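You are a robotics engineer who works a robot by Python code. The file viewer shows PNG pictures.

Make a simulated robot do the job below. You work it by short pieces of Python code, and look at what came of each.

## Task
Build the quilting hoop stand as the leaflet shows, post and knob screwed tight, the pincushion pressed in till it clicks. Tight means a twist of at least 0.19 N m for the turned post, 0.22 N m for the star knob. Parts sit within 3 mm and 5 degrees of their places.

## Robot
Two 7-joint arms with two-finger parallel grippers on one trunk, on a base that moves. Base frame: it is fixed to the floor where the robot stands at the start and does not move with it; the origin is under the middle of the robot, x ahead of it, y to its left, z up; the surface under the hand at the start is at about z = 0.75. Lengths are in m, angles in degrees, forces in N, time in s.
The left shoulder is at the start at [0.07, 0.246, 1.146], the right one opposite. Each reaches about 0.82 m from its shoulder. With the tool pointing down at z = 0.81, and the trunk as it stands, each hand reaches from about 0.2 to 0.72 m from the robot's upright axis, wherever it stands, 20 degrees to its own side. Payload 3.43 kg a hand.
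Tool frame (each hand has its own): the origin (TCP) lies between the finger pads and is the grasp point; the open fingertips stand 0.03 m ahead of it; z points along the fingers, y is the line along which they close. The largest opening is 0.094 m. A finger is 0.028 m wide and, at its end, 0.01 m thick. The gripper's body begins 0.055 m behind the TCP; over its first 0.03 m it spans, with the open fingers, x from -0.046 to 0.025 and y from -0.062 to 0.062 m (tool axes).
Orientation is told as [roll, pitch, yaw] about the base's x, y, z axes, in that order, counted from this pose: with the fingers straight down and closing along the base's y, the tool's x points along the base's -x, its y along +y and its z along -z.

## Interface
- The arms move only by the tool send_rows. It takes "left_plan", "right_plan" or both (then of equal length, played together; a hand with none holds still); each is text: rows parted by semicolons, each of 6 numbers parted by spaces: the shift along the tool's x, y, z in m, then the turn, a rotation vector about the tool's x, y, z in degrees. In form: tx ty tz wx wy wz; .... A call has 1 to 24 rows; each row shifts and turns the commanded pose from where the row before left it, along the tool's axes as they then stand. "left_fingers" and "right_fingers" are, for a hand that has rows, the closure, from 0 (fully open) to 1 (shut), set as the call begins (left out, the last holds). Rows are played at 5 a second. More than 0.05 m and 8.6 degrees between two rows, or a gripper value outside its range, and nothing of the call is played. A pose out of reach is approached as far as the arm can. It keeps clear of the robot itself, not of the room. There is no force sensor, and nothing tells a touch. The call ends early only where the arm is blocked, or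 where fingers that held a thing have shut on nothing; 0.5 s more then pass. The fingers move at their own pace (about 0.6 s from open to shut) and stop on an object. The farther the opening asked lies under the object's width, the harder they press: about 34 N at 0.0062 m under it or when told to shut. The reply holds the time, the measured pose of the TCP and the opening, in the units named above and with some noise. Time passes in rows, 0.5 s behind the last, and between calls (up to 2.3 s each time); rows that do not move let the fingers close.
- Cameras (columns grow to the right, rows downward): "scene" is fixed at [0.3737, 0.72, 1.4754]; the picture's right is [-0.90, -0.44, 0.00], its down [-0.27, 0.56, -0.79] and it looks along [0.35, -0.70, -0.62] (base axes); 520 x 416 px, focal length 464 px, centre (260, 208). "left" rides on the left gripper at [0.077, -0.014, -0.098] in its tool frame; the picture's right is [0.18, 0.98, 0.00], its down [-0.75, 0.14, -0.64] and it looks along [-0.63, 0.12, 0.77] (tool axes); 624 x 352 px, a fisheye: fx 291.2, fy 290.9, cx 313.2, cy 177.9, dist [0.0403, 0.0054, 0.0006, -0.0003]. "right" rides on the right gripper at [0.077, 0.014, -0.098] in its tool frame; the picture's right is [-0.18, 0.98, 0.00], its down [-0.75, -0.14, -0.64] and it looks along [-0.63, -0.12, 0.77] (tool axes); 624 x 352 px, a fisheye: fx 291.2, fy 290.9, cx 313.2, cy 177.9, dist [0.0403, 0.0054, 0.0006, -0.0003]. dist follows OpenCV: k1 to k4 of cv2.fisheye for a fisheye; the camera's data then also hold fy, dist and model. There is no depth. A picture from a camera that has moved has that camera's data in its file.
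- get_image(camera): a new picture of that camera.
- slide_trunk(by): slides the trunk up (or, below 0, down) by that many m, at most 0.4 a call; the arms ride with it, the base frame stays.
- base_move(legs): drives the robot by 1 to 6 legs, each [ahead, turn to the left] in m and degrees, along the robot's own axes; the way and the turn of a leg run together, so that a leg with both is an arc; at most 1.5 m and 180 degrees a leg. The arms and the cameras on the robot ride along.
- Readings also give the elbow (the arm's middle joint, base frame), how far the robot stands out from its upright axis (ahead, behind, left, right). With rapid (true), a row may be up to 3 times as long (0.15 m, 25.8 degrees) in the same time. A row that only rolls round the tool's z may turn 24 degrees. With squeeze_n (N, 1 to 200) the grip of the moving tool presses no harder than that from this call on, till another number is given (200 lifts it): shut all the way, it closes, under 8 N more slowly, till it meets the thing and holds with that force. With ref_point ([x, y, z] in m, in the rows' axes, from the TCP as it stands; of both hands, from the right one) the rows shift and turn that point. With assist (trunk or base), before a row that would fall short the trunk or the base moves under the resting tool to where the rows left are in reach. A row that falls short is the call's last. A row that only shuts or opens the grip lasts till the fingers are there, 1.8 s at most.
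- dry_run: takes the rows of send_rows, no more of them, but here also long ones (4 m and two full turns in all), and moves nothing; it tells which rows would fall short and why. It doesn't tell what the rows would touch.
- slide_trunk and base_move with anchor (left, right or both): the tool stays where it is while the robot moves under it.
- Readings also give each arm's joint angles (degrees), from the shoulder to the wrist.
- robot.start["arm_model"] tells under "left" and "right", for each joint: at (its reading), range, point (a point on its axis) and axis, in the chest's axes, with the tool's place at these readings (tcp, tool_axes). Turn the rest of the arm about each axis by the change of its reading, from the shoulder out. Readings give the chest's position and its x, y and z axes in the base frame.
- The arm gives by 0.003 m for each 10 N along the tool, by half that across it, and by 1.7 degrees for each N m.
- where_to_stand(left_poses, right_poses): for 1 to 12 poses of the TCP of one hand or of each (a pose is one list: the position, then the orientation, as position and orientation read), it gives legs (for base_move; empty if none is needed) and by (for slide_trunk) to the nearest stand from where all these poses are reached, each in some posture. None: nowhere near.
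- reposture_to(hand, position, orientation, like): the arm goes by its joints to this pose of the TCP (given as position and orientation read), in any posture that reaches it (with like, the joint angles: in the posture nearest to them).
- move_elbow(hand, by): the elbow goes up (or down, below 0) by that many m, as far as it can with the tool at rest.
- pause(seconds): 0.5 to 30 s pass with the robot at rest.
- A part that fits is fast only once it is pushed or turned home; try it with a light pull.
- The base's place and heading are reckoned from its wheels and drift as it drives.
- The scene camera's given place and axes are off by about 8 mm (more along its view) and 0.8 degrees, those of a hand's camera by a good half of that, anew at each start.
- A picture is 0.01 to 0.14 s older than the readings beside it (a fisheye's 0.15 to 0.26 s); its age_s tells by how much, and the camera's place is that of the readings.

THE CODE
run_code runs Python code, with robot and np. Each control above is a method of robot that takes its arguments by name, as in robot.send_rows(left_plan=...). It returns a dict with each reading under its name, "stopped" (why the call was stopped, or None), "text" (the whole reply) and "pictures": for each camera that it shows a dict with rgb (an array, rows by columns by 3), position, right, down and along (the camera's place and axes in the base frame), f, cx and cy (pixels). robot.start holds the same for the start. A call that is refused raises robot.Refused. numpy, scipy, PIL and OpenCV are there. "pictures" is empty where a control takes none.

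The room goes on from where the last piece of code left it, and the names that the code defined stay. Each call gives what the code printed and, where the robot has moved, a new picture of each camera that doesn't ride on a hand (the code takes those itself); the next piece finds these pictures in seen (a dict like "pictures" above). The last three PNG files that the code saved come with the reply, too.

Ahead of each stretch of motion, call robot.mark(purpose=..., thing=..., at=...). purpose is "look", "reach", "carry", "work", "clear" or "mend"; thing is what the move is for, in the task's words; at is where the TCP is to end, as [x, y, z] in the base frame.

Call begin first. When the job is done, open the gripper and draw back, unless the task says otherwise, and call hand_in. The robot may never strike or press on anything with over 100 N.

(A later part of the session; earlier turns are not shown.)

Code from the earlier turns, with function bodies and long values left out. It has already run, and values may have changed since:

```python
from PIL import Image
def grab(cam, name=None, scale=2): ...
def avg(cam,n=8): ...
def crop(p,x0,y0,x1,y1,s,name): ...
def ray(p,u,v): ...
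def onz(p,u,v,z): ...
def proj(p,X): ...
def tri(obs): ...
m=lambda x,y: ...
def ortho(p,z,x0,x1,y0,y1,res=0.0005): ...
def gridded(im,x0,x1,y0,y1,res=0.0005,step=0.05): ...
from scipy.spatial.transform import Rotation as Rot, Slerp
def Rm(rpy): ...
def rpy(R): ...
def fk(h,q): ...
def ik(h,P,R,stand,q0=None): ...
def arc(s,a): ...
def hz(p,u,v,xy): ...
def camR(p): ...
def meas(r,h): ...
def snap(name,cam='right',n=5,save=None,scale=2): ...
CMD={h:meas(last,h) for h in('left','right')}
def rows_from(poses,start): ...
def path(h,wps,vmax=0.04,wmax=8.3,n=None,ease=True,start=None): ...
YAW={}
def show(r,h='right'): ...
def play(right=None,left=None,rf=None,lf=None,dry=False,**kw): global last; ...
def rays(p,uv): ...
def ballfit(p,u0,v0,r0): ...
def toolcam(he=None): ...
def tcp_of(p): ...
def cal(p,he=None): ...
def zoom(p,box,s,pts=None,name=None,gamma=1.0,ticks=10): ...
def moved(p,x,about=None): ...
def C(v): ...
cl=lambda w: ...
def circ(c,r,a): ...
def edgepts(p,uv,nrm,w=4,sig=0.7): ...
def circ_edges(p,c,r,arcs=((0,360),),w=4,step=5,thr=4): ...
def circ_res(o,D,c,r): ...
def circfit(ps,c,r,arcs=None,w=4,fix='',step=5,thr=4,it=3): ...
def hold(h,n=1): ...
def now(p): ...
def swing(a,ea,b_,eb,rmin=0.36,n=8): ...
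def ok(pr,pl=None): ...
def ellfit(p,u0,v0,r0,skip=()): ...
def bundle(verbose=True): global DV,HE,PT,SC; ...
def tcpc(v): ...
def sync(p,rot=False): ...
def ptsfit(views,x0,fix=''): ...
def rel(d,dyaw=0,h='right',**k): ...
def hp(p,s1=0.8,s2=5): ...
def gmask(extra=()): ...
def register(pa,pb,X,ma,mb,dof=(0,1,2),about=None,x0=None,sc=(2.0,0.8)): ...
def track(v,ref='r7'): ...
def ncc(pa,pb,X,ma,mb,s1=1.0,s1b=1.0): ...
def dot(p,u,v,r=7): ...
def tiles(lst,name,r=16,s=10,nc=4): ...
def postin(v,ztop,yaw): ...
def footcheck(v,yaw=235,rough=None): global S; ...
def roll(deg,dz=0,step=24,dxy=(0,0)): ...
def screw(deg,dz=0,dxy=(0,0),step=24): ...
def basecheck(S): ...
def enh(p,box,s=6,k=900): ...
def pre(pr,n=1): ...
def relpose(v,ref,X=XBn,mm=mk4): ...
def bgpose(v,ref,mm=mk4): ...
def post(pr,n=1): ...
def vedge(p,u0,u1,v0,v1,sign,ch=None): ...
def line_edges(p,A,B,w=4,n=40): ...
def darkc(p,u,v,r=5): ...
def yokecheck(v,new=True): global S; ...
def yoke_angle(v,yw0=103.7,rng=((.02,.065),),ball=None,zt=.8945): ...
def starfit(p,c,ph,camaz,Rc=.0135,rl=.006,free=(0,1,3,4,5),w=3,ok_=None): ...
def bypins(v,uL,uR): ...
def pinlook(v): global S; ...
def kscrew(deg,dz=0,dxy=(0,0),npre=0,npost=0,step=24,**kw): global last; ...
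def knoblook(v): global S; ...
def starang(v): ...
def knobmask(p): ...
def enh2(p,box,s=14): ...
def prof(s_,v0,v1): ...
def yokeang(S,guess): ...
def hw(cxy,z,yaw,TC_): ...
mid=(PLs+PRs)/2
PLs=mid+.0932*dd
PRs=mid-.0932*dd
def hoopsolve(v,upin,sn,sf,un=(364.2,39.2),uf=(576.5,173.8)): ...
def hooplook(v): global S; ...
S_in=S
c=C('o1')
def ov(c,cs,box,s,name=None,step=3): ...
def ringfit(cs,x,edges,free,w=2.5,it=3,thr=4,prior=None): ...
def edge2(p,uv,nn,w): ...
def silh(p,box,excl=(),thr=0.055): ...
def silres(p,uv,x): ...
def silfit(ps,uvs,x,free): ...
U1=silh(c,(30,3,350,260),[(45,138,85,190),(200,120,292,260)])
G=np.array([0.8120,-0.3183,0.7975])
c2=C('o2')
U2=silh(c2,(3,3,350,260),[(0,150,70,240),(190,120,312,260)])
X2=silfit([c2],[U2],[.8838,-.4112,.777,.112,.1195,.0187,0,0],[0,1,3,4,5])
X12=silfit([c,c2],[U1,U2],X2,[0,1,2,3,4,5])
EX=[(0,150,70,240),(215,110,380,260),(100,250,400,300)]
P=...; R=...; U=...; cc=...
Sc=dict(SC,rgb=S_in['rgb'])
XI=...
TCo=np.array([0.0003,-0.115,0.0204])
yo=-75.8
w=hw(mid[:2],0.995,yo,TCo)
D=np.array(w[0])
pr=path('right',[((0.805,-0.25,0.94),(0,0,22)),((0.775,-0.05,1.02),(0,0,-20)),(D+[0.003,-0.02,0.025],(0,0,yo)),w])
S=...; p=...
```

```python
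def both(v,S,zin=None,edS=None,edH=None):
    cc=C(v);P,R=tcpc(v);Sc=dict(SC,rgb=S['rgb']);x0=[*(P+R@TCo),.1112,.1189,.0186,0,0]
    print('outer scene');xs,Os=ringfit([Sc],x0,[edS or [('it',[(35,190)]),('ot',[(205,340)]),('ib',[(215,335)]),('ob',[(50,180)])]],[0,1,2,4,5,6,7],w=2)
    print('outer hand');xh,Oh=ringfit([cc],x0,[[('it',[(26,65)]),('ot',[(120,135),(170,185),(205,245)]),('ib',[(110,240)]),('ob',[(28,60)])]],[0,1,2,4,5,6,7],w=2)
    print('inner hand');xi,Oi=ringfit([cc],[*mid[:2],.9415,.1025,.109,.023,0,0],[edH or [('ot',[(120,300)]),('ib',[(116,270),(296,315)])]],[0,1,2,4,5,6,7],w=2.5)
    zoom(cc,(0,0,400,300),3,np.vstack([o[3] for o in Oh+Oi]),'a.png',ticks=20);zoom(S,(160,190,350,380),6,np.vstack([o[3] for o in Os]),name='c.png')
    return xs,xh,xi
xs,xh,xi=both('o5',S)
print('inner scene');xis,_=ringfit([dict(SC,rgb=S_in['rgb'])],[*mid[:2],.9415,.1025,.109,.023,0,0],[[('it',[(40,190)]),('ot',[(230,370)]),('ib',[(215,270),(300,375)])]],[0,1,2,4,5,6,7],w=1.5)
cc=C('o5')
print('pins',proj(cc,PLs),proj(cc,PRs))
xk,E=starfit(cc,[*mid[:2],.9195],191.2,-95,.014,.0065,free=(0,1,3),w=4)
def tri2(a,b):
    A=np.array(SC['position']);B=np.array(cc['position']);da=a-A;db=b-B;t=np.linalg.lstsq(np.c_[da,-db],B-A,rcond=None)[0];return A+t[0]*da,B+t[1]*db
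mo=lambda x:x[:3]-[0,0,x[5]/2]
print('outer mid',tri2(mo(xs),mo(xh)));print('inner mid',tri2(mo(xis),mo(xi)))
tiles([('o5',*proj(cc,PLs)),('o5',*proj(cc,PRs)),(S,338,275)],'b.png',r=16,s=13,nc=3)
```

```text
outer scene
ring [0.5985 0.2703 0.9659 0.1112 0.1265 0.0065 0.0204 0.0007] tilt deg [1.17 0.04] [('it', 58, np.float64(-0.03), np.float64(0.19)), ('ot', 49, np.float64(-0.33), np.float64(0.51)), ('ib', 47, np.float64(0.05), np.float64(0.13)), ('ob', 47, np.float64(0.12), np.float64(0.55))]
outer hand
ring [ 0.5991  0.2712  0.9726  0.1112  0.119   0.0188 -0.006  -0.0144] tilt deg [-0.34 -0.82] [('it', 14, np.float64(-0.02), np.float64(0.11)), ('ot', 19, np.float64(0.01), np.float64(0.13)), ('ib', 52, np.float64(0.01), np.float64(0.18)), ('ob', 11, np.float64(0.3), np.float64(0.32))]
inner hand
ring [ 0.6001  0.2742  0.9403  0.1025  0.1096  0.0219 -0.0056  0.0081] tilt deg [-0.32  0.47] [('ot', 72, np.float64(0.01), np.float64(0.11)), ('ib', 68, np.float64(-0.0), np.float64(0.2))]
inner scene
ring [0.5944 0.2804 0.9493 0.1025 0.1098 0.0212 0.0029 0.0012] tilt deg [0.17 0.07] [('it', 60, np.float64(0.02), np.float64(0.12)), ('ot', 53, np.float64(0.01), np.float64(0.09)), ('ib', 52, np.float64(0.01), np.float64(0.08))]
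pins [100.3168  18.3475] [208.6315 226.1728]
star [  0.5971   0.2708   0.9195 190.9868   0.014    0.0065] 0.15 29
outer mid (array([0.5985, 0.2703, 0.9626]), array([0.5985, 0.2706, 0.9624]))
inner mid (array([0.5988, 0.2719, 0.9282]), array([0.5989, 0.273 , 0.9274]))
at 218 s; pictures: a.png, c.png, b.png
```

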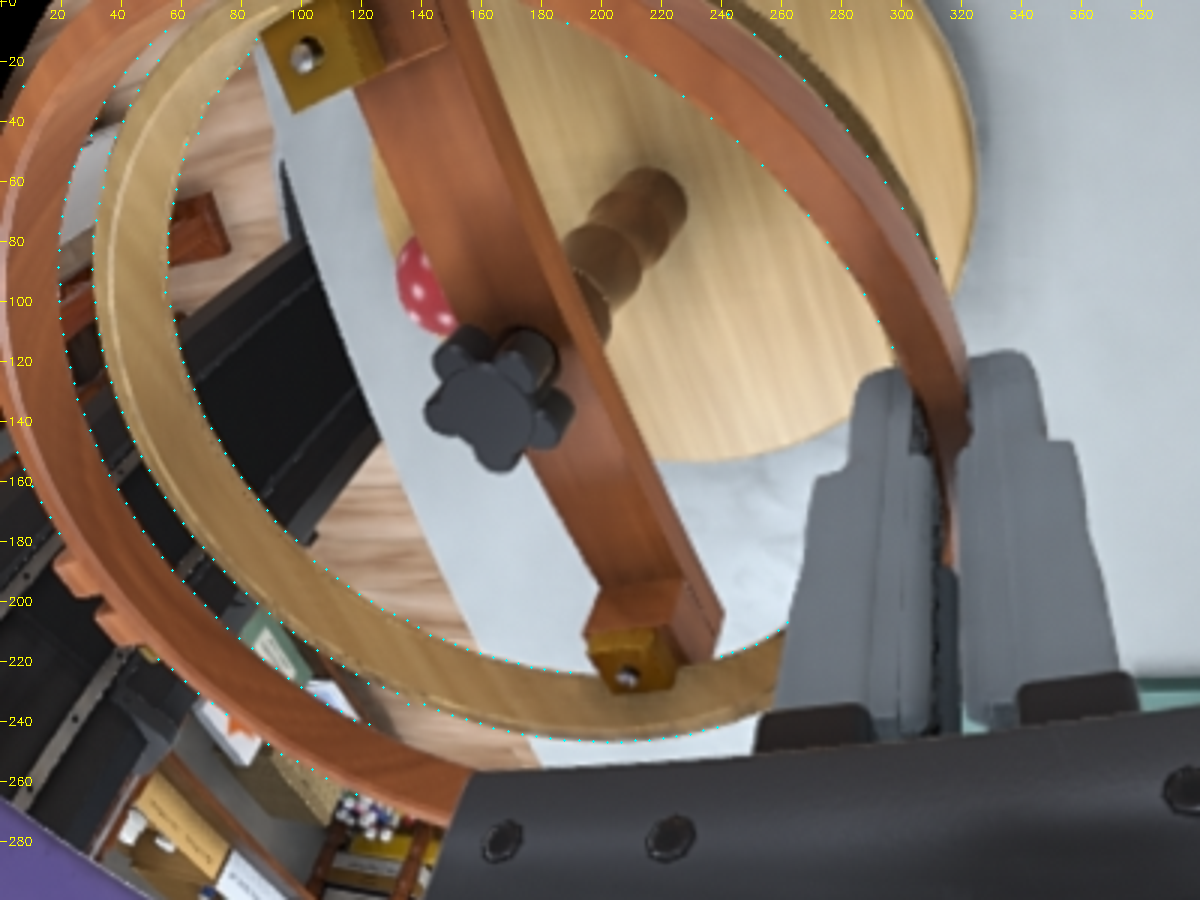

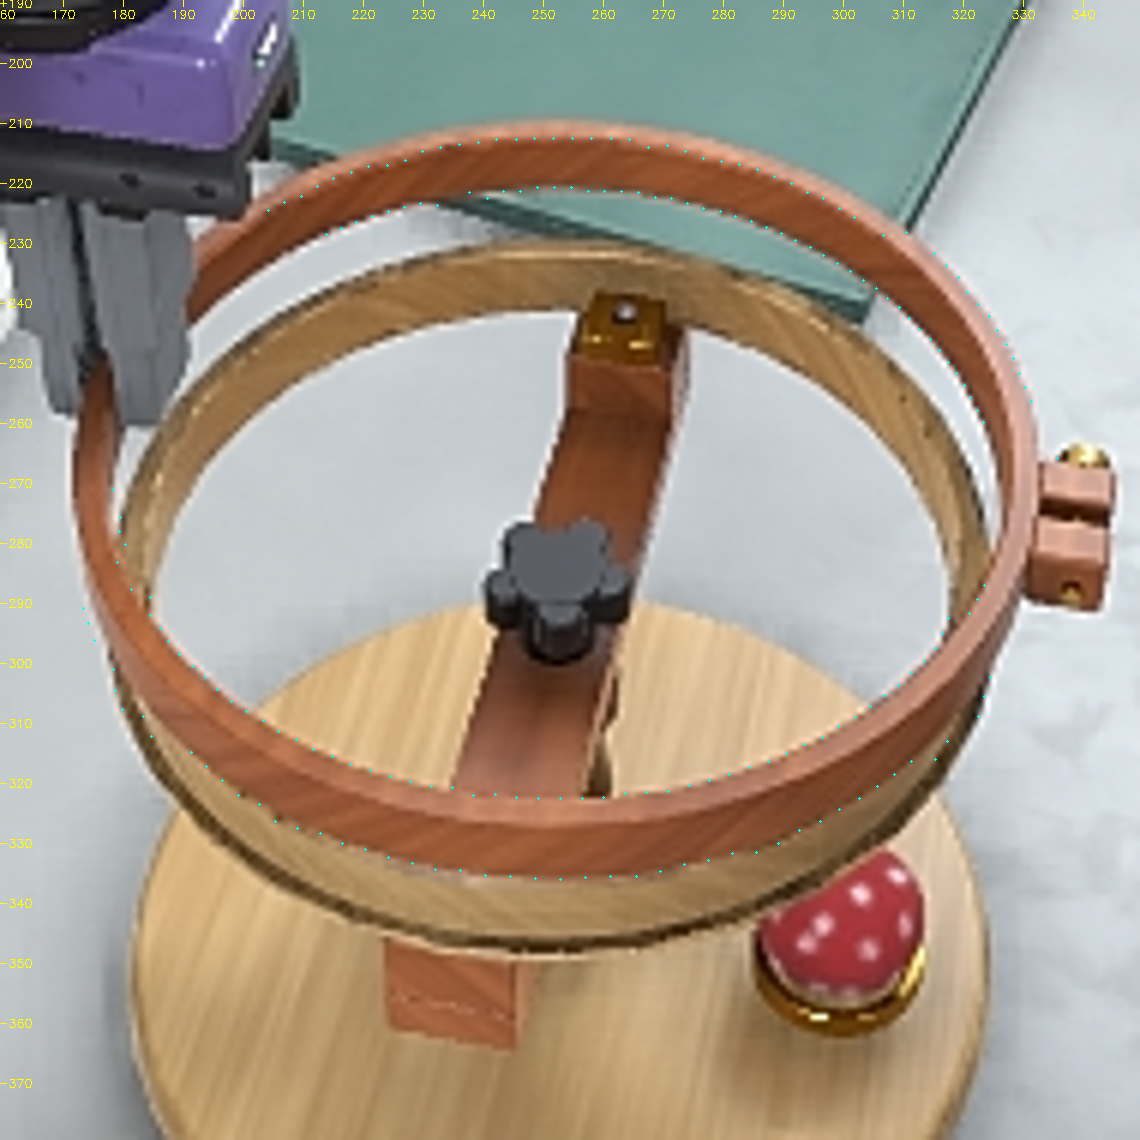

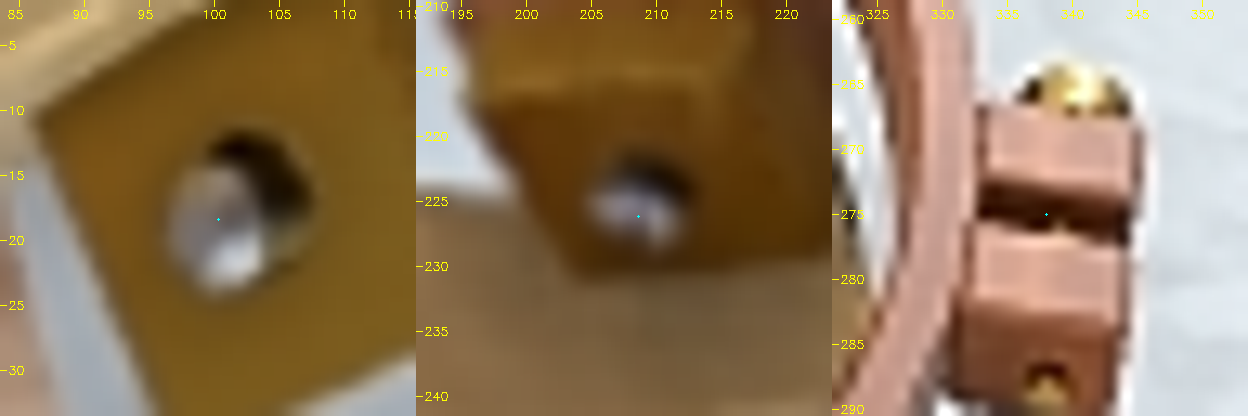

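```python
eOS=[('it',[(35,190)]),('ot',[(205,335)]),('ib',[(225,335)]),('ob',[(65,165)])]
eOH=[('it',[(26,65)]),('ot',[(120,135),(170,185),(205,245)]),('ib',[(110,240)]),('ob',[(28,60)])]
eIS=[('it',[(40,190)]),('ot',[(230,370)]),('ib',[(215,270),(300,375)])];eIH=[('ot',[(120,300)]),('ib',[(116,270),(296,315)])]
Sc=dict(SC,rgb=S['rgb']);Si=dict(SC,rgb=S_in['rgb'])
xo,Oo=ringfit([Sc,cc],xh,[eOS,eOH],list(range(8)),w=1.5)
xo_s,_=ringfit([Sc],xo,[eOS],[0,1,2,6,7],w=1.5)
xin,Oi=ringfit([Si,cc],[.5988,.2725,.939,.1035,.111,.022,0,0],[eIS,eIH],list(range(8)),w=1.5)
xi_s,_=ringfit([Si],xin,[eIS],[0,1,2,6,7],w=1.5)
bot=xo[:3]+Rot.from_rotvec([*xo[6:],0]).apply([0,0,-xo[5]]);print('inner top - outer bottom',xin[:3]-bot)
g=np.mean([onz(SC,*u,xo[2]-.0015) for u in [(333,266.5),(345,267.5),(332,282),(344,283)]],0)-xo[:3];print('lugs',np.degrees(np.arctan2(g[1],g[0])),np.linalg.norm(g))
xc,E=circfit([Sc],[*(mid[:2]+0.08*np.array([np.cos(np.radians(194)),np.sin(np.radians(194))])),0.773],0.025,arcs=[((60,190),)],w=4,fix='z')
for z in (.79,.795,.80):
    g=onz(SC,299.3,343,z)-xin[:3];print('cushion',np.degrees(np.arctan2(g[1],g[0])),np.linalg.norm(g[:2]))
zoom(S,(160,190,350,380),6,np.vstack([o[3] for o in Oo[:4]]),name='c.png');
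```

```text
ring [ 0.5982  0.269   0.9718  0.1134  0.1212  0.019  -0.0047 -0.0225] tilt deg [-0.27 -1.29] [('it', 59, np.float64(0.1), np.float64(0.47)), ('ot', 52, np.float64(0.01), np.float64(0.13)), ('ib', 43, np.float64(0.2), np.float64(0.22)), ('ob', 38, np.float64(-0.01), np.float64(0.29)), ('it', 14, np.float64(-0.23), np.float64(0.27)), ('ot', 23, np.float64(0.08), np.float64(0.19)), ('ib', 52, np.float64(-0.18), np.float64(0.27)), ('ob', 11, np.float64(0.18), np.float64(0.73))]
ring [ 0.5984  0.27    0.9726  0.1134  0.1212  0.019  -0.0078 -0.0142] tilt deg [-0.45 -0.82] [('it', 59, np.float64(0.04), np.float64(0.18)), ('ot', 52, np.float64(-0.08), np.float64(0.13)), ('ib', 43, np.float64(0.08), np.float64(0.15)), ('ob', 40, np.float64(-0.07), np.float64(0.2))]
ring [0.5992 0.271  0.9382 0.105  0.1123 0.0222 0.0073 0.003 ] tilt deg [0.42 0.17] [('it', 60, np.float64(0.01), np.float64(0.11)), ('ot', 52, np.float64(0.07), np.float64(0.12)), ('ib', 52, np.float64(0.11), np.float64(0.17)), ('ot', 67, np.float64(-0.05), np.float64(0.27)), ('ib', 68, np.float64(-0.06), np.float64(0.18))]
ring [0.5997 0.2701 0.937  0.105  0.1123 0.0222 0.0026 0.001 ] tilt deg [0.15 0.05] [('it', 60, np.float64(0.01), np.float64(0.13)), ('ot', 55, np.float64(-0.03), np.float64(0.09)), ('ib', 52, np.float64(0.04), np.float64(0.1))]
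inner top - outer bottom [ 0.0006  0.0021 -0.0146]
lugs -165.43461040179457 0.12928635029913693
circle [0.5178 0.2514 0.773  0.0251] n 23 med 0.05
cushion -165.3087068984597 0.08321286317981018
cushion -167.7442345072148 0.08348953964514283
cushion -170.1593447723085 0.08391592278927769
at 218 s; pictures: c.png
```

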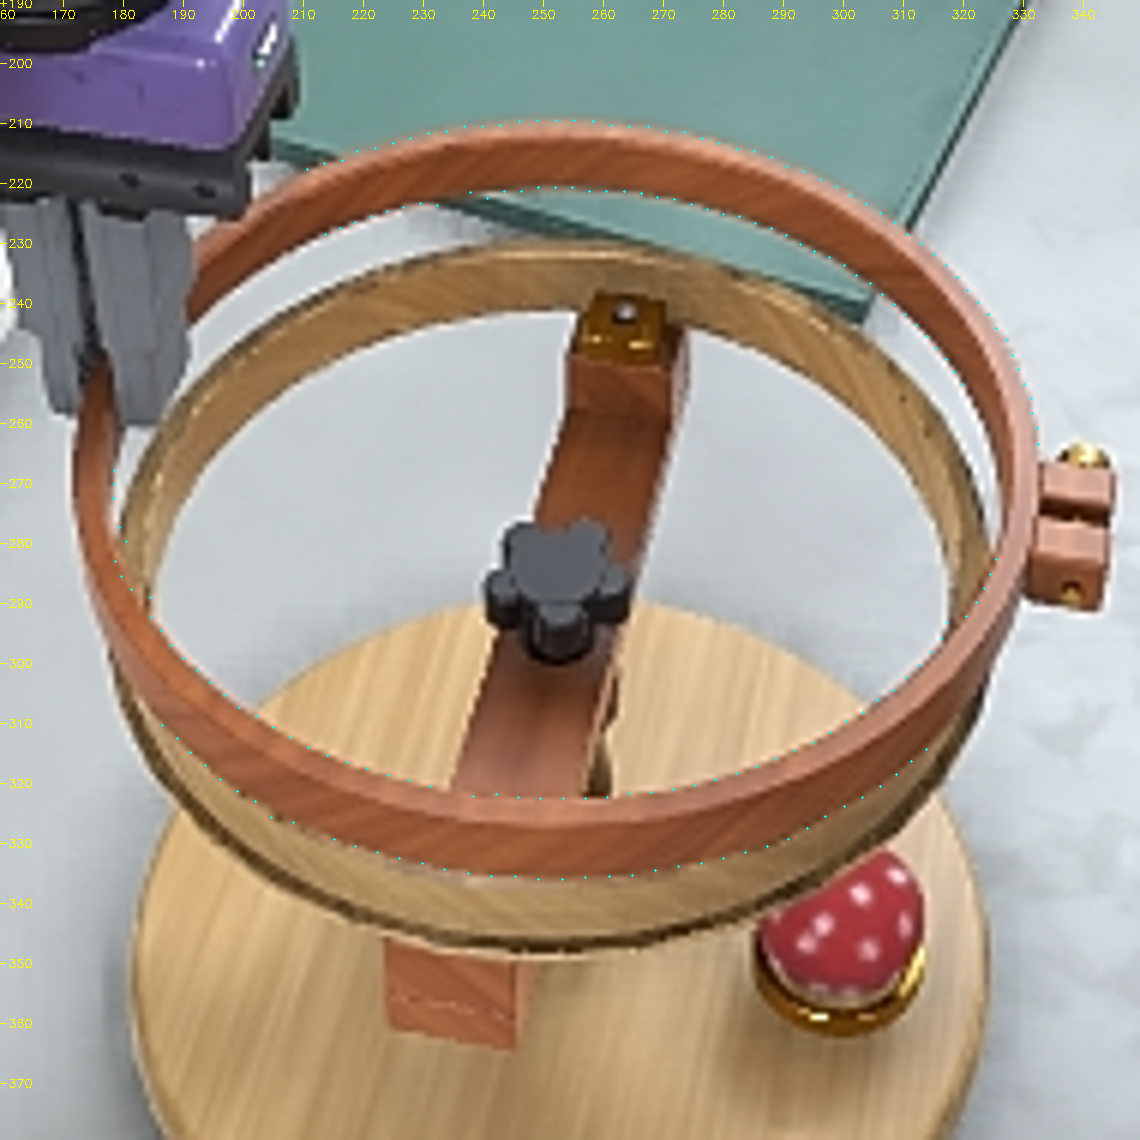

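```python
def about(pt,d,rv):
    Q=Rot.from_rotvec(np.radians(rv)).as_matrix();P,R=CMD['right'];e=rpy(Q@R);return (pt+Q@(P-pt)+d,e)
w=about(bot,np.array([0.0005,0.0019,-0.0115]),[0.45,0.85,0]);print(w)
robot.mark(purpose='carry',thing='outer hoop',at=[w[0][0],w[0][1],0.971])
play(post(path('right',[w],vmax=0.005),1));p=snap('o6');now(p);S=avg('scene',10)
def fit2(v,xo0,xin0,eH=eIH):
    cc=C(v);Sc=dict(SC,rgb=S['rgb']);P,R=tcpc(v)
    xo,Oo=ringfit([Sc,cc],xo0,[eOS,eOH],list(range(8)),w=2)
    xs,_=ringfit([Sc],np.r_[xo[:3],.1134,.1212,.019,xo[6:]],[eOS],[0,1,2,6,7],w=1.5)
    xin,Oi=ringfit([Si,cc],xin0,[eIS,eH],list(range(8)),w=2)
    bot=xo[:3]+Rot.from_rotvec([*xo[6:],0]).apply([0,0,-xo[5]]);print('inner top - outer bottom',xin[:3]-bot)
    zoom(cc,(0,0,400,300),3,np.vstack([o[3] for o in Oo[4:]+Oi[3:]]),'a.png',ticks=20);zoom(S,(160,190,350,380),6,np.vstack([o[3] for o in Oo[:4]]),name='c.png')
    return xo,xin,bot
xo6,xin6,bot=fit2('o6',xo+[.0005,.0019,-.0115,0,0,0,.008,.015],xin,[('ib',[(116,270),(296,315)])]);basecheck(S)
```

```text
(array([0.7108, 0.302 , 0.9821]), array([ -0.7137,   0.6447, -75.804 ]))
t 219.2 right pos [0.7124 0.2994 0.9821] ori [-0.9, 0.5, -75.8] open 0.0081 q [134.4, -12.3, 2.6, 75.2, 27.9, -69.2, 138.5] | cmd [0.7108 0.302  0.9821] [ -0.7   0.6 -75.8] err mm [ 1.6 -2.6  0. ] stopped None
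tcp by cam [0.7128 0.3016 0.9823] [ -0.79   0.61 -75.75] dev mm [ 2.  -0.4  0.2] dev deg [-0.05  0.07  0.06]
ring [ 0.5997  0.2712  0.9616  0.1135  0.1212  0.019   0.0085 -0.0008] tilt deg [ 0.49 -0.05] [('it', 59, np.float64(-0.02), np.float64(0.33)), ('ot', 52, np.float64(-0.03), np.float64(0.14)), ('ib', 40, np.float64(0.19), np.float64(0.21)), ('ob', 36, np.float64(0.01), np.float64(0.18)), ('it', 14, np.float64(-0.09), np.float64(0.32)), ('ot', 21, np.float64(0.1), np.float64(0.18)), ('ib', 49, np.float64(-0.11), np.float64(0.21)), ('ob', 6, np.float64(0.16), np.float64(0.35))]
ring [0.6004 0.2702 0.9601 0.1134 0.1212 0.019  0.0007 0.0038] tilt deg [0.04 0.22] [('it', 59, np.float64(0.03), np.float64(0.16)), ('ot', 52, np.float64(-0.09), np.float64(0.12)), ('ib', 42, np.float64(0.13), np.float64(0.2)), ('ob', 39, np.float64(-0.07), np.float64(0.17))]
ring [ 0.5988  0.2719  0.9395  0.1049  0.1117  0.023   0.0059 -0.0001] tilt deg [ 0.34 -0.  ] [('it', 60, np.float64(-0.02), np.float64(0.1)), ('ot', 55, np.float64(-0.01), np.float64(0.12)), ('ib', 52, np.float64(0.13), np.float64(0.16)), ('ib', 70, np.float64(-0.08), np.float64(0.18))]
inner top - outer bottom [-0.001   0.0005 -0.0031]
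cushion dots [302.9  338.51 296.64 343.73 293.35 334.04]
at 219 s; pictures: scene, a.png, c.png
```

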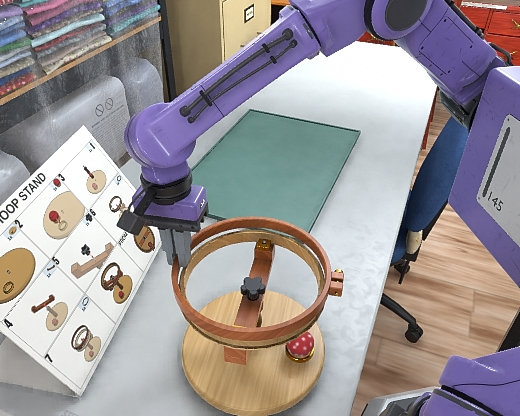

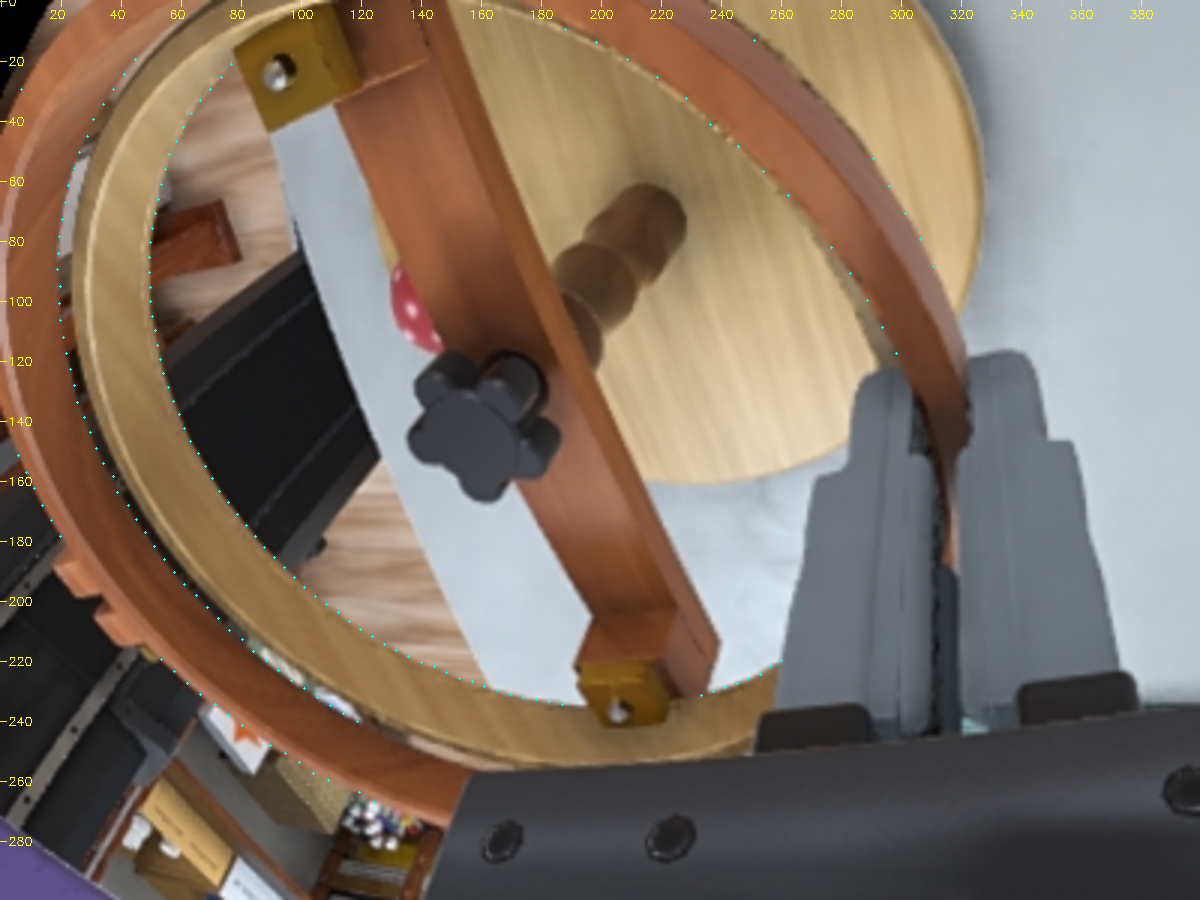

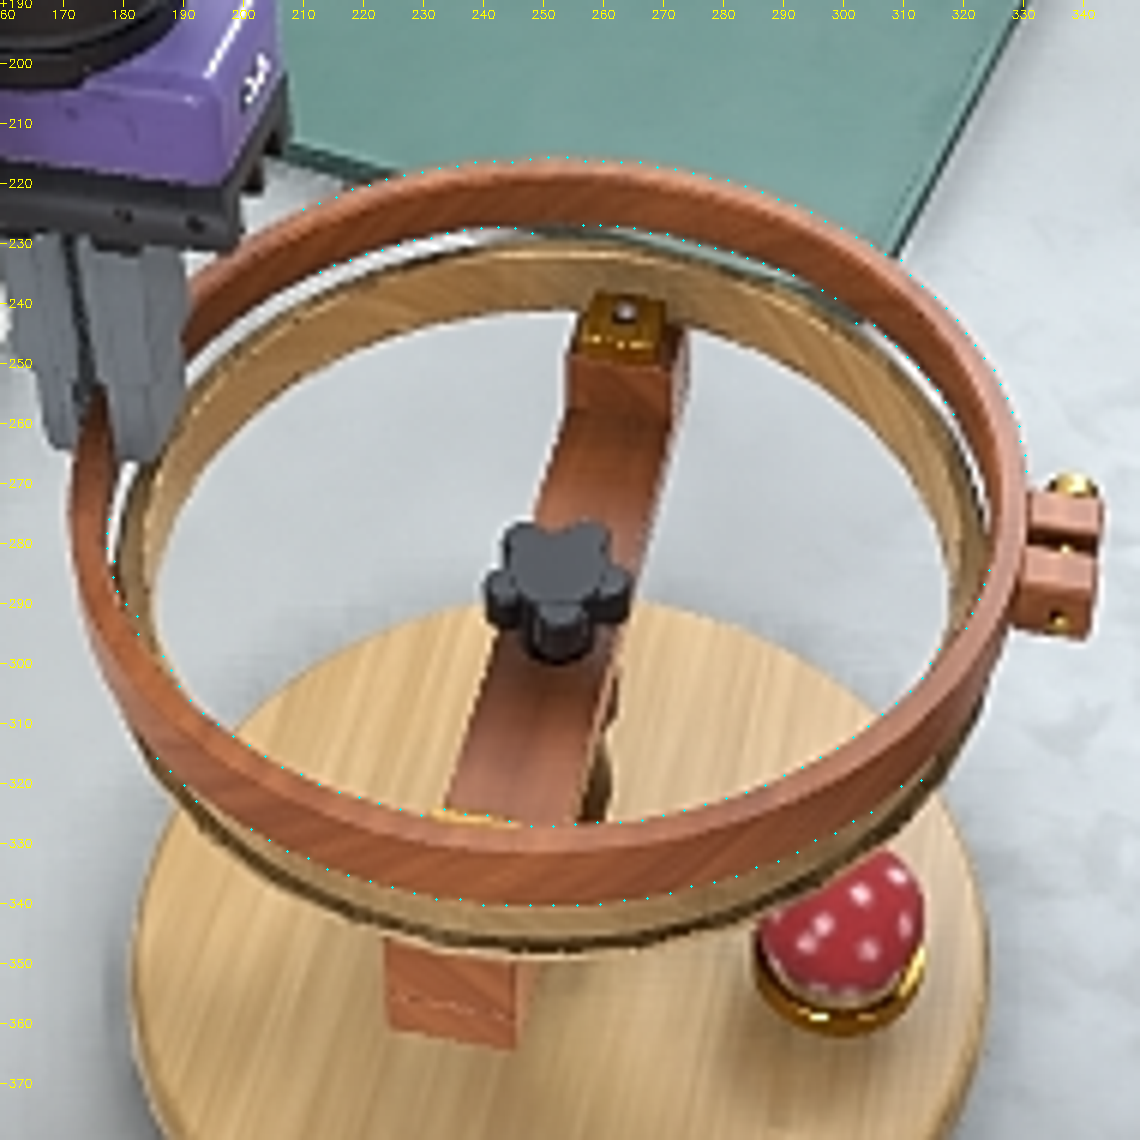

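```python
P,R=CMD['right'];e=rpy(R)
robot.mark(purpose='carry',thing='outer hoop',at=list(P+[-0.0009,0.0004,-0.0115]))
play(post(path('right',[(P+[-0.0009,0.0004,-0.002],e),(P+[-0.0009,0.0004,-0.0115],e)],vmax=0.0025),1));p=snap('o7');now(p);S=avg('scene',10)
xo7,xin7,bot=fit2('o7',xo6+[-.0009,.0004,-.0115,0,0,0,0,0],xin6,[('ib',[(116,270),(296,315)])]);basecheck(S)
```

```text
t 220.7 right pos [0.7109 0.3012 0.9724] ori [-0.9, 0.5, -75.8] open 0.0081 q [133.5, -12.7, 2.5, 75.6, 27.6, -67.6, 138.0] | cmd [0.7099 0.3024 0.9706] [ -0.7   0.6 -75.8] err mm [ 1.  -1.2  1.8] stopped None
tcp by cam [0.7118 0.3017 0.9724] [ -0.79   0.6  -75.81] dev mm [ 1.9 -0.7  1.8] dev deg [-0.06  0.07 -0.01]
ring [0.5982 0.2722 0.951  0.1128 0.1208 0.0191 0.0026 0.0052] tilt deg [0.15 0.3 ] [('it', 55, np.float64(-0.23), np.float64(0.48)), ('ot', 51, np.float64(-0.01), np.float64(0.14)), ('ib', 37, np.float64(0.09), np.float64(0.64)), ('ob', 27, np.float64(1.02), np.float64(1.02)), ('it', 15, np.float64(0.01), np.float64(0.16)), ('ot', 23, np.float64(-0.04), np.float64(0.09)), ('ib', 26, np.float64(0.21), np.float64(0.75)), ('ob', 11, np.float64(-0.13), np.float64(0.13))]
ring [0.5983 0.2724 0.9515 0.1134 0.1212 0.019  0.0109 0.0023] tilt deg [0.63 0.13] [('it', 56, np.float64(-0.35), np.float64(0.55)), ('ot', 50, np.float64(-0.01), np.float64(0.11)), ('ib', 34, np.float64(0.01), np.float64(0.54)), ('ob', 23, np.float64(0.49), np.float64(0.49))]
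ring [0.5988 0.2718 0.9388 0.1044 0.112  0.0215 0.0011 0.0016] tilt deg [0.06 0.09] [('it', 60, np.float64(0.04), np.float64(0.13)), ('ot', 53, np.float64(-0.02), np.float64(0.08)), ('ib', 52, np.float64(0.03), np.float64(0.09)), ('ib', 68, np.float64(-0.04), np.float64(0.19))]
inner top - outer bottom [ 0.0007 -0.0005  0.0069]
cushion dots [302.89 338.5  296.64 343.73 295.22 337.52]
at 221 s; pictures: scene, a.png, c.png
```

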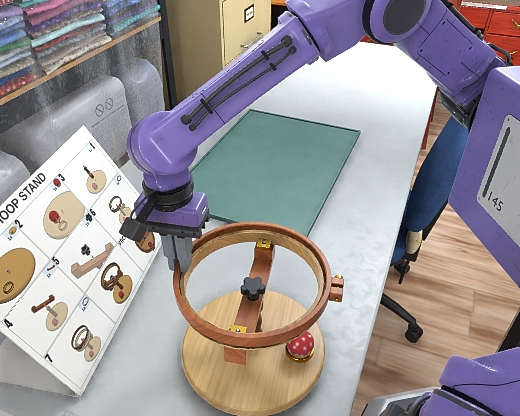

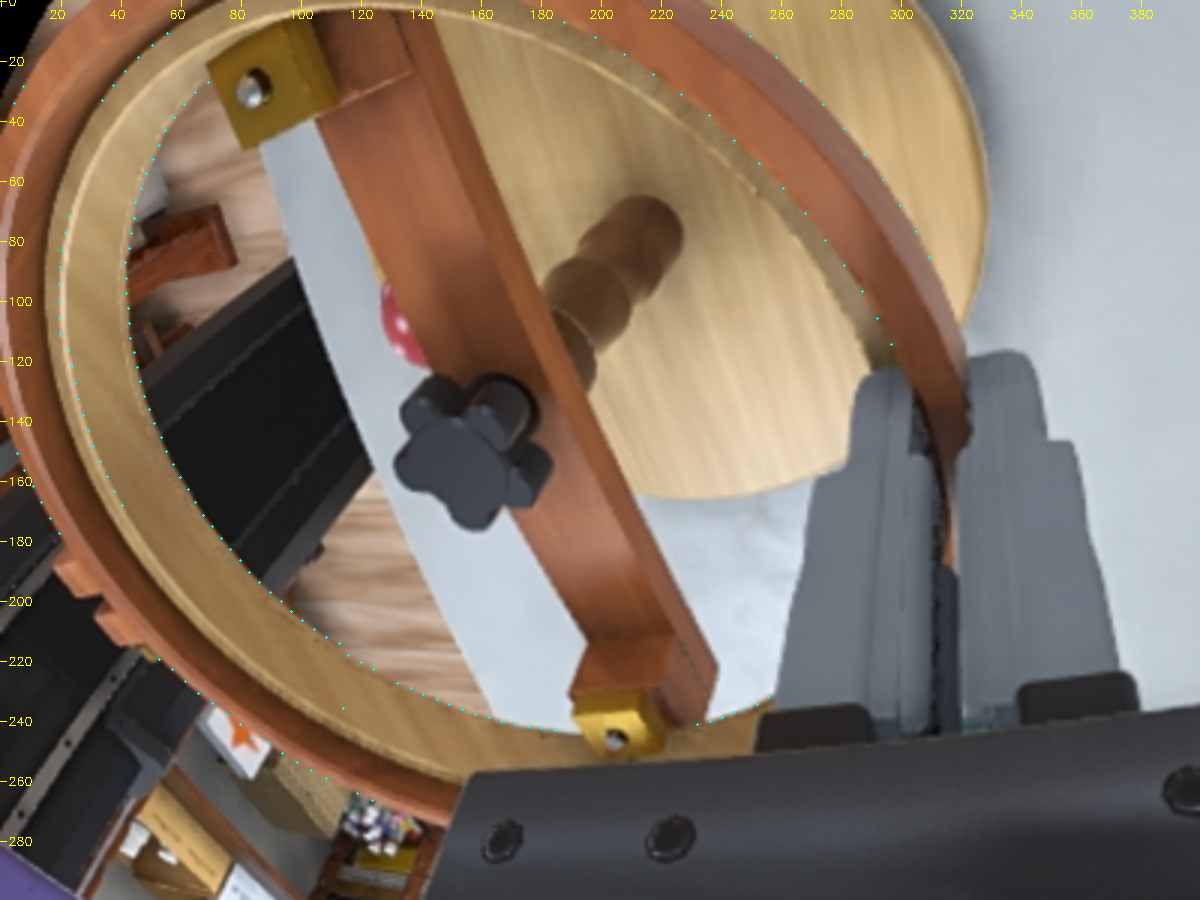

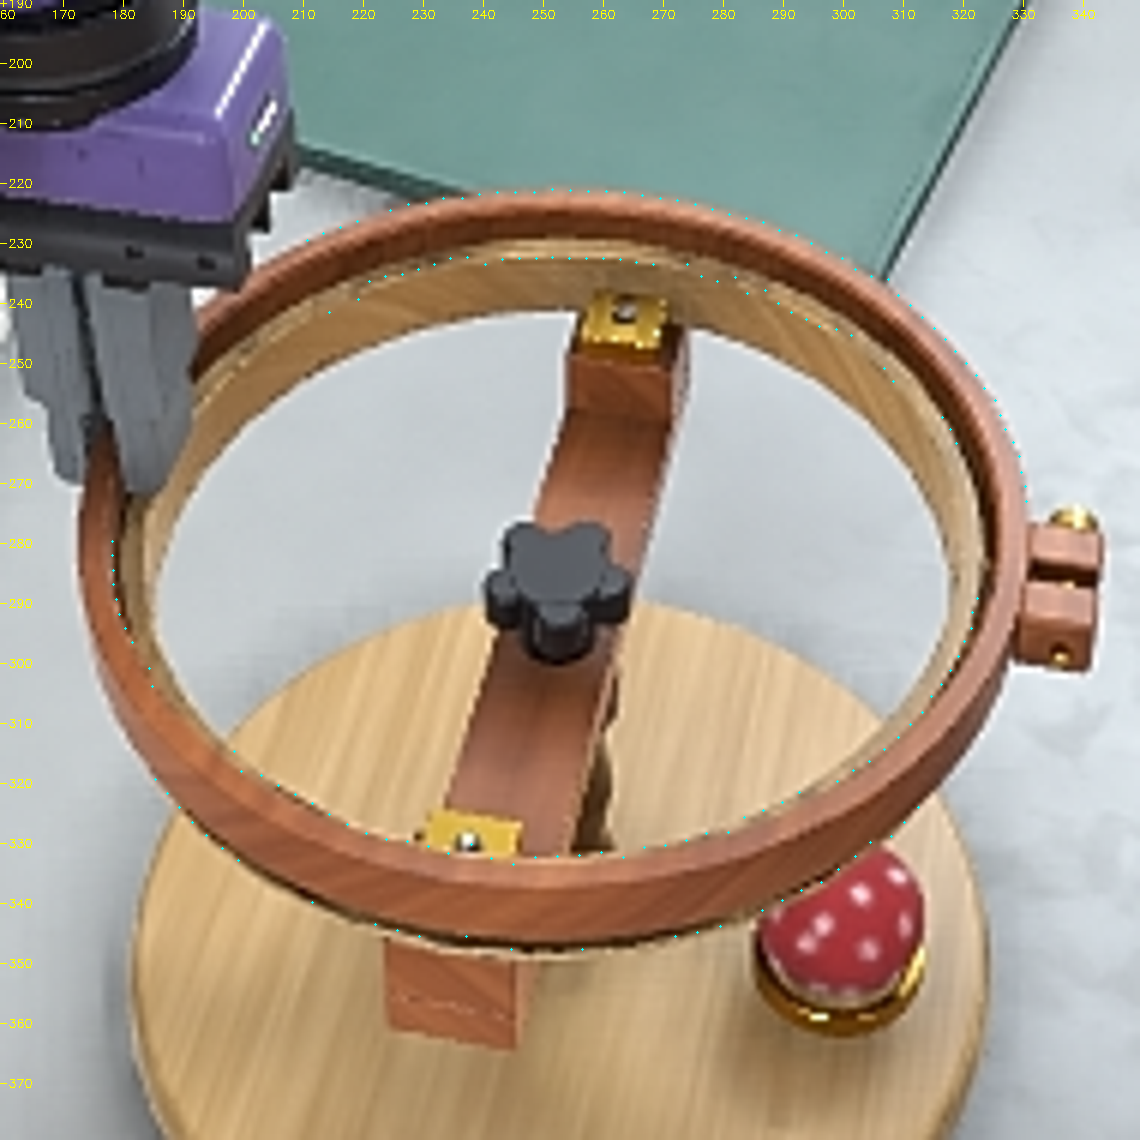

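```python
robot.mark(purpose='clear',thing='outer hoop',at=list(CMD['right'][0]+[0,0,0.035]))
play(hold('right',1),rf=cl(0.03))
P,R=CMD['right']
play(post(path('right',[(P+[0,0,0.035],(0,0,YAW['right']))],vmax=0.018),1))
p=snap('o8');now(p);S=avg('scene',10);basecheck(S)
zoom(p,(0,0,400,300),3,None,'a.png',ticks=20);zoom(S,(160,190,350,380),6,name='c.png')
pl=robot.get_image(camera='left');pl=pl['pictures']['left'] if 'pictures' in pl else pl
Image.fromarray(pl['rgb']).resize((1248,704),Image.BICUBIC).save('b.png')
```

```text
t 221.3 right pos [0.7109 0.3014 0.9721] ori [-0.7, 0.5, -75.7] open 0.0299 q [133.5, -12.7, 2.5, 75.6, 27.6, -67.6, 138.0] | cmd [0.7099 0.3024 0.9706] [ -0.7   0.6 -75.8] err mm [ 1.  -1.   1.5] stopped None
t 222.2 right pos [0.7118 0.3006 1.0067] ori [0.0, 0.0, -75.8] open 0.0299 q [137.3, -12.8, 2.8, 75.5, 28.4, -71.8, 139.9] | cmd [0.7099 0.3024 1.0056] [  0.    0.  -75.8] err mm [ 1.9 -1.8  1.1] stopped None
tcp by cam [0.7109 0.2997 1.0066] [ -0.01   0.05 -75.86] dev mm [ 1.  -2.7  1. ] dev deg [ 0.05  0.02 -0.06]
cushion dots [302.93 338.48 296.62 343.72 294.73 335.82]
at 222 s; pictures: scene, a.png, c.png, b.png
```

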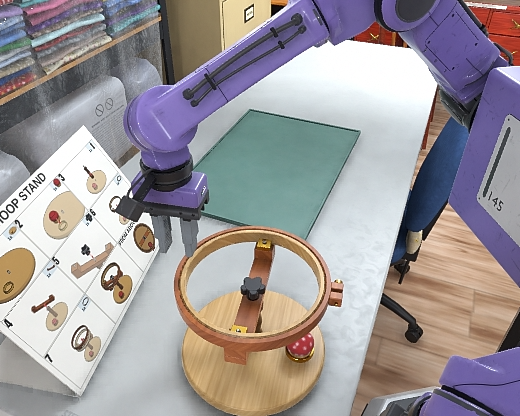

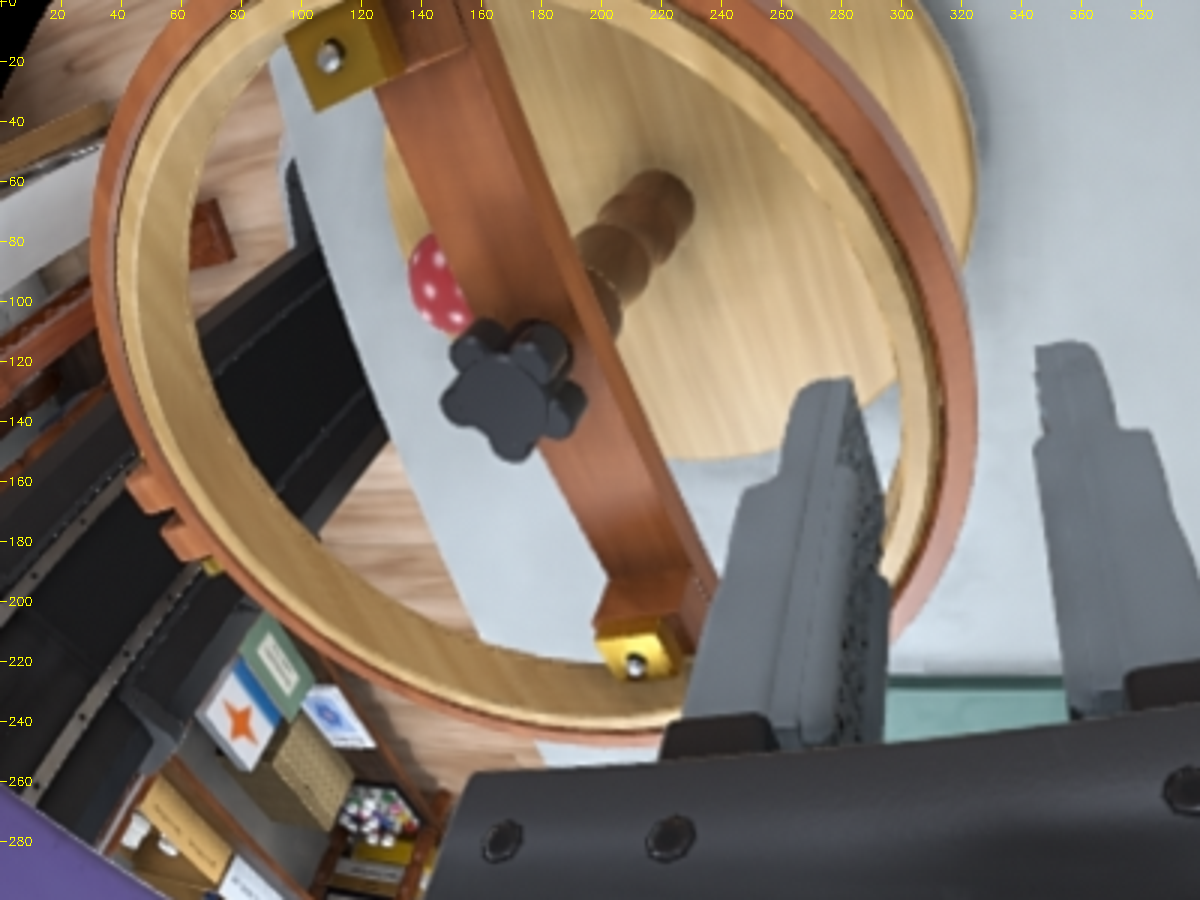

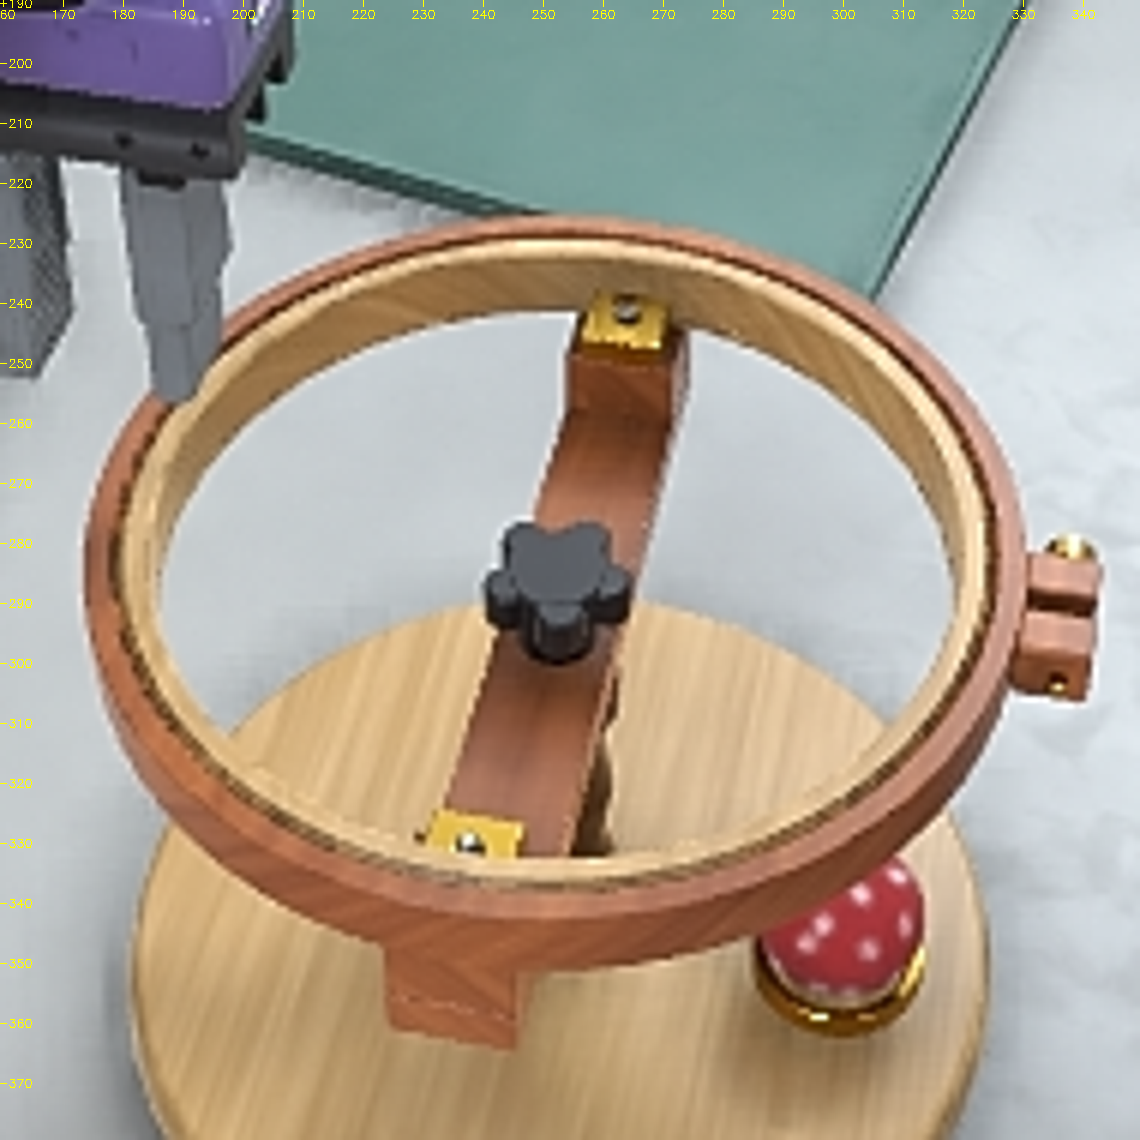

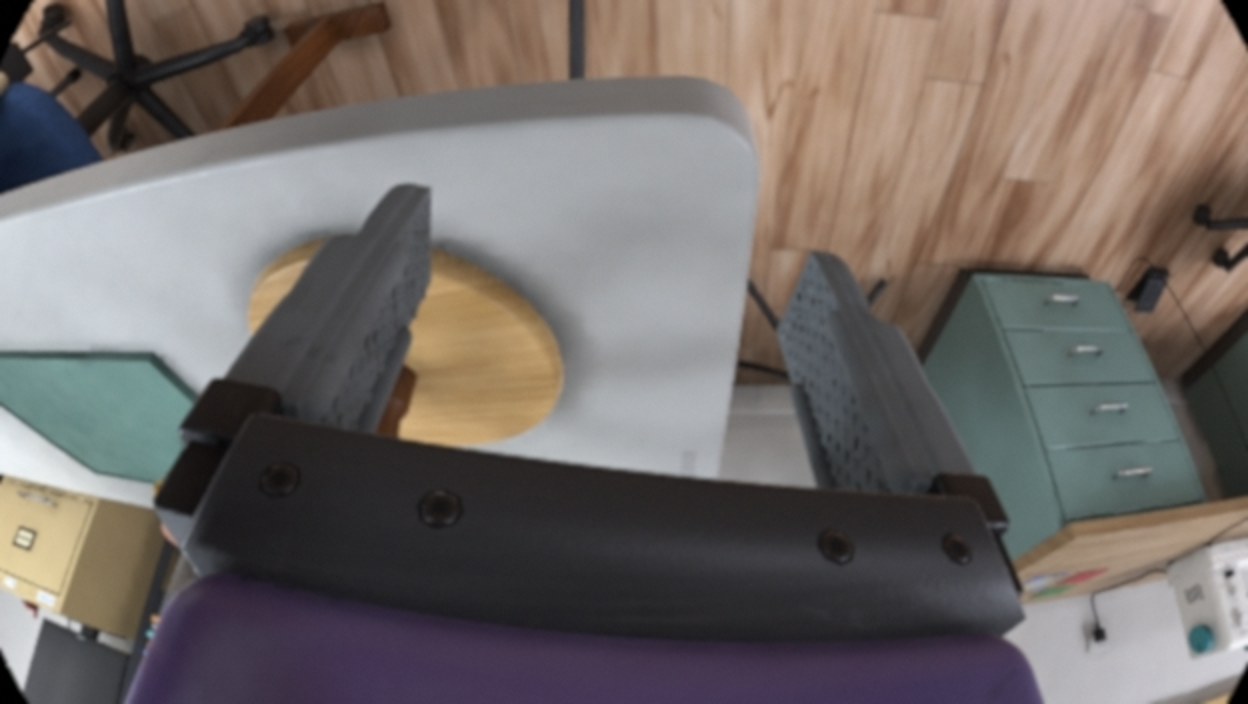

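```python
cc=C('o8');Sc=dict(SC,rgb=S['rgb'])
eS=[('ot',[(205,335),(355,375)]),('ob',[(45,92),(118,175)])];eH=[('ot',[(120,185),(205,290),(-15,15)])]
xo8,Oo=ringfit([Sc,cc],[.598,.2718,.940,.1134,.1212,.019,0,0],[eS,eH],[0,1,2,4,6,7],w=2)
xs8,_=ringfit([Sc],np.r_[xo8[:3],.1134,.1212,.019,xo8[6:]],[eS],[0,1,2,6,7],w=1.5)
xi8,Oi=ringfit([Sc,cc],[.5983,.2718,.939,.1047,.112,.0222,0,0],[[('it',[(40,190)]),('ib',[(215,270),(300,375)])],[('ib',[(116,270)]),('it',[(5,16)])]],[0,1,2,3,6,7],w=2)
print('outer-inner',xo8[:3]-xi8[:3])
g=np.mean([onz(SC,*u,xo8[2]-.0015) for u in [(331,281.5),(342.5,282.5),(329.5,296.5),(341.5,297.7)]],0)-xo8[:3];print('lugs',np.degrees(np.arctan2(g[1],g[0])))
g=np.mean([onz(cc,*u,xo8[2]-.001) for u in [(41.5,161.5),(49,171.5),(53,177),(62,187)]],0)-xo8[:3];print('lugs hand',np.degrees(np.arctan2(g[1],g[0])))
g=xc[:3]-xo8[:3];print('cushion',np.degrees(np.arctan2(g[1],g[0])))
a=onz(cc,108.8,20,.930);b=onz(cc,211.3,222.3,.930);print('pins',a,b,np.degrees(np.arctan2(*(a-b)[1::-1])))
zoom(cc,(0,0,400,300),3,np.vstack([o[3] for o in Oo[2:]+Oi[2:]]),'a.png',ticks=20)
Image.fromarray(np.hstack([zoom(S_in,(215,222,290,372),7),zoom(S,(215,222,290,372),7)])).save('c.png')
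```

```text
ring [ 0.5978  0.272   0.9397  0.1134  0.1213  0.019   0.0094 -0.0036] tilt deg [ 0.54 -0.21] [('ot', 37, np.float64(0.21), np.float64(0.21)), ('ob', 41, np.float64(0.02), np.float64(0.22)), ('ot', 57, np.float64(-0.16), np.float64(0.4))]
ring [ 0.5982  0.2718  0.9396  0.1134  0.1212  0.019  -0.001   0.002 ] tilt deg [-0.06  0.12] [('ot', 54, np.float64(0.01), np.float64(0.14)), ('ob', 40, np.float64(-0.04), np.float64(0.13))]
numpy/_core/fromnumeric.py:3860: RuntimeWarning: Mean of empty slice.
  return _methods._mean(a, axis=axis, dtype=dtype,
numpy/_core/_methods.py:144: RuntimeWarning: invalid value encountered in scalar divide
  ret = ret.dtype.type(ret / rcount)
ring [0.5986 0.2716 0.939  0.1048 0.112  0.0222 0.0013 0.0046] tilt deg [0.07 0.26] [('it', 56, np.float64(0.01), np.float64(0.2)), ('ib', 52, np.float64(-0.02), np.float64(0.09)), ('ib', 18, np.float64(-0.04), np.float64(0.73)), ('it', 0, np.float64(nan), np.float64(nan))]
outer-inner [-0.0008  0.0003  0.0007]
lugs -164.33531119698085
lugs hand -163.77466572717665
cushion -165.5651450199602
pins [0.5721 0.3602 0.93  ] [0.6195 0.1749 0.93  ] 104.36805643710935
at 222 s; pictures: a.png, c.png
```

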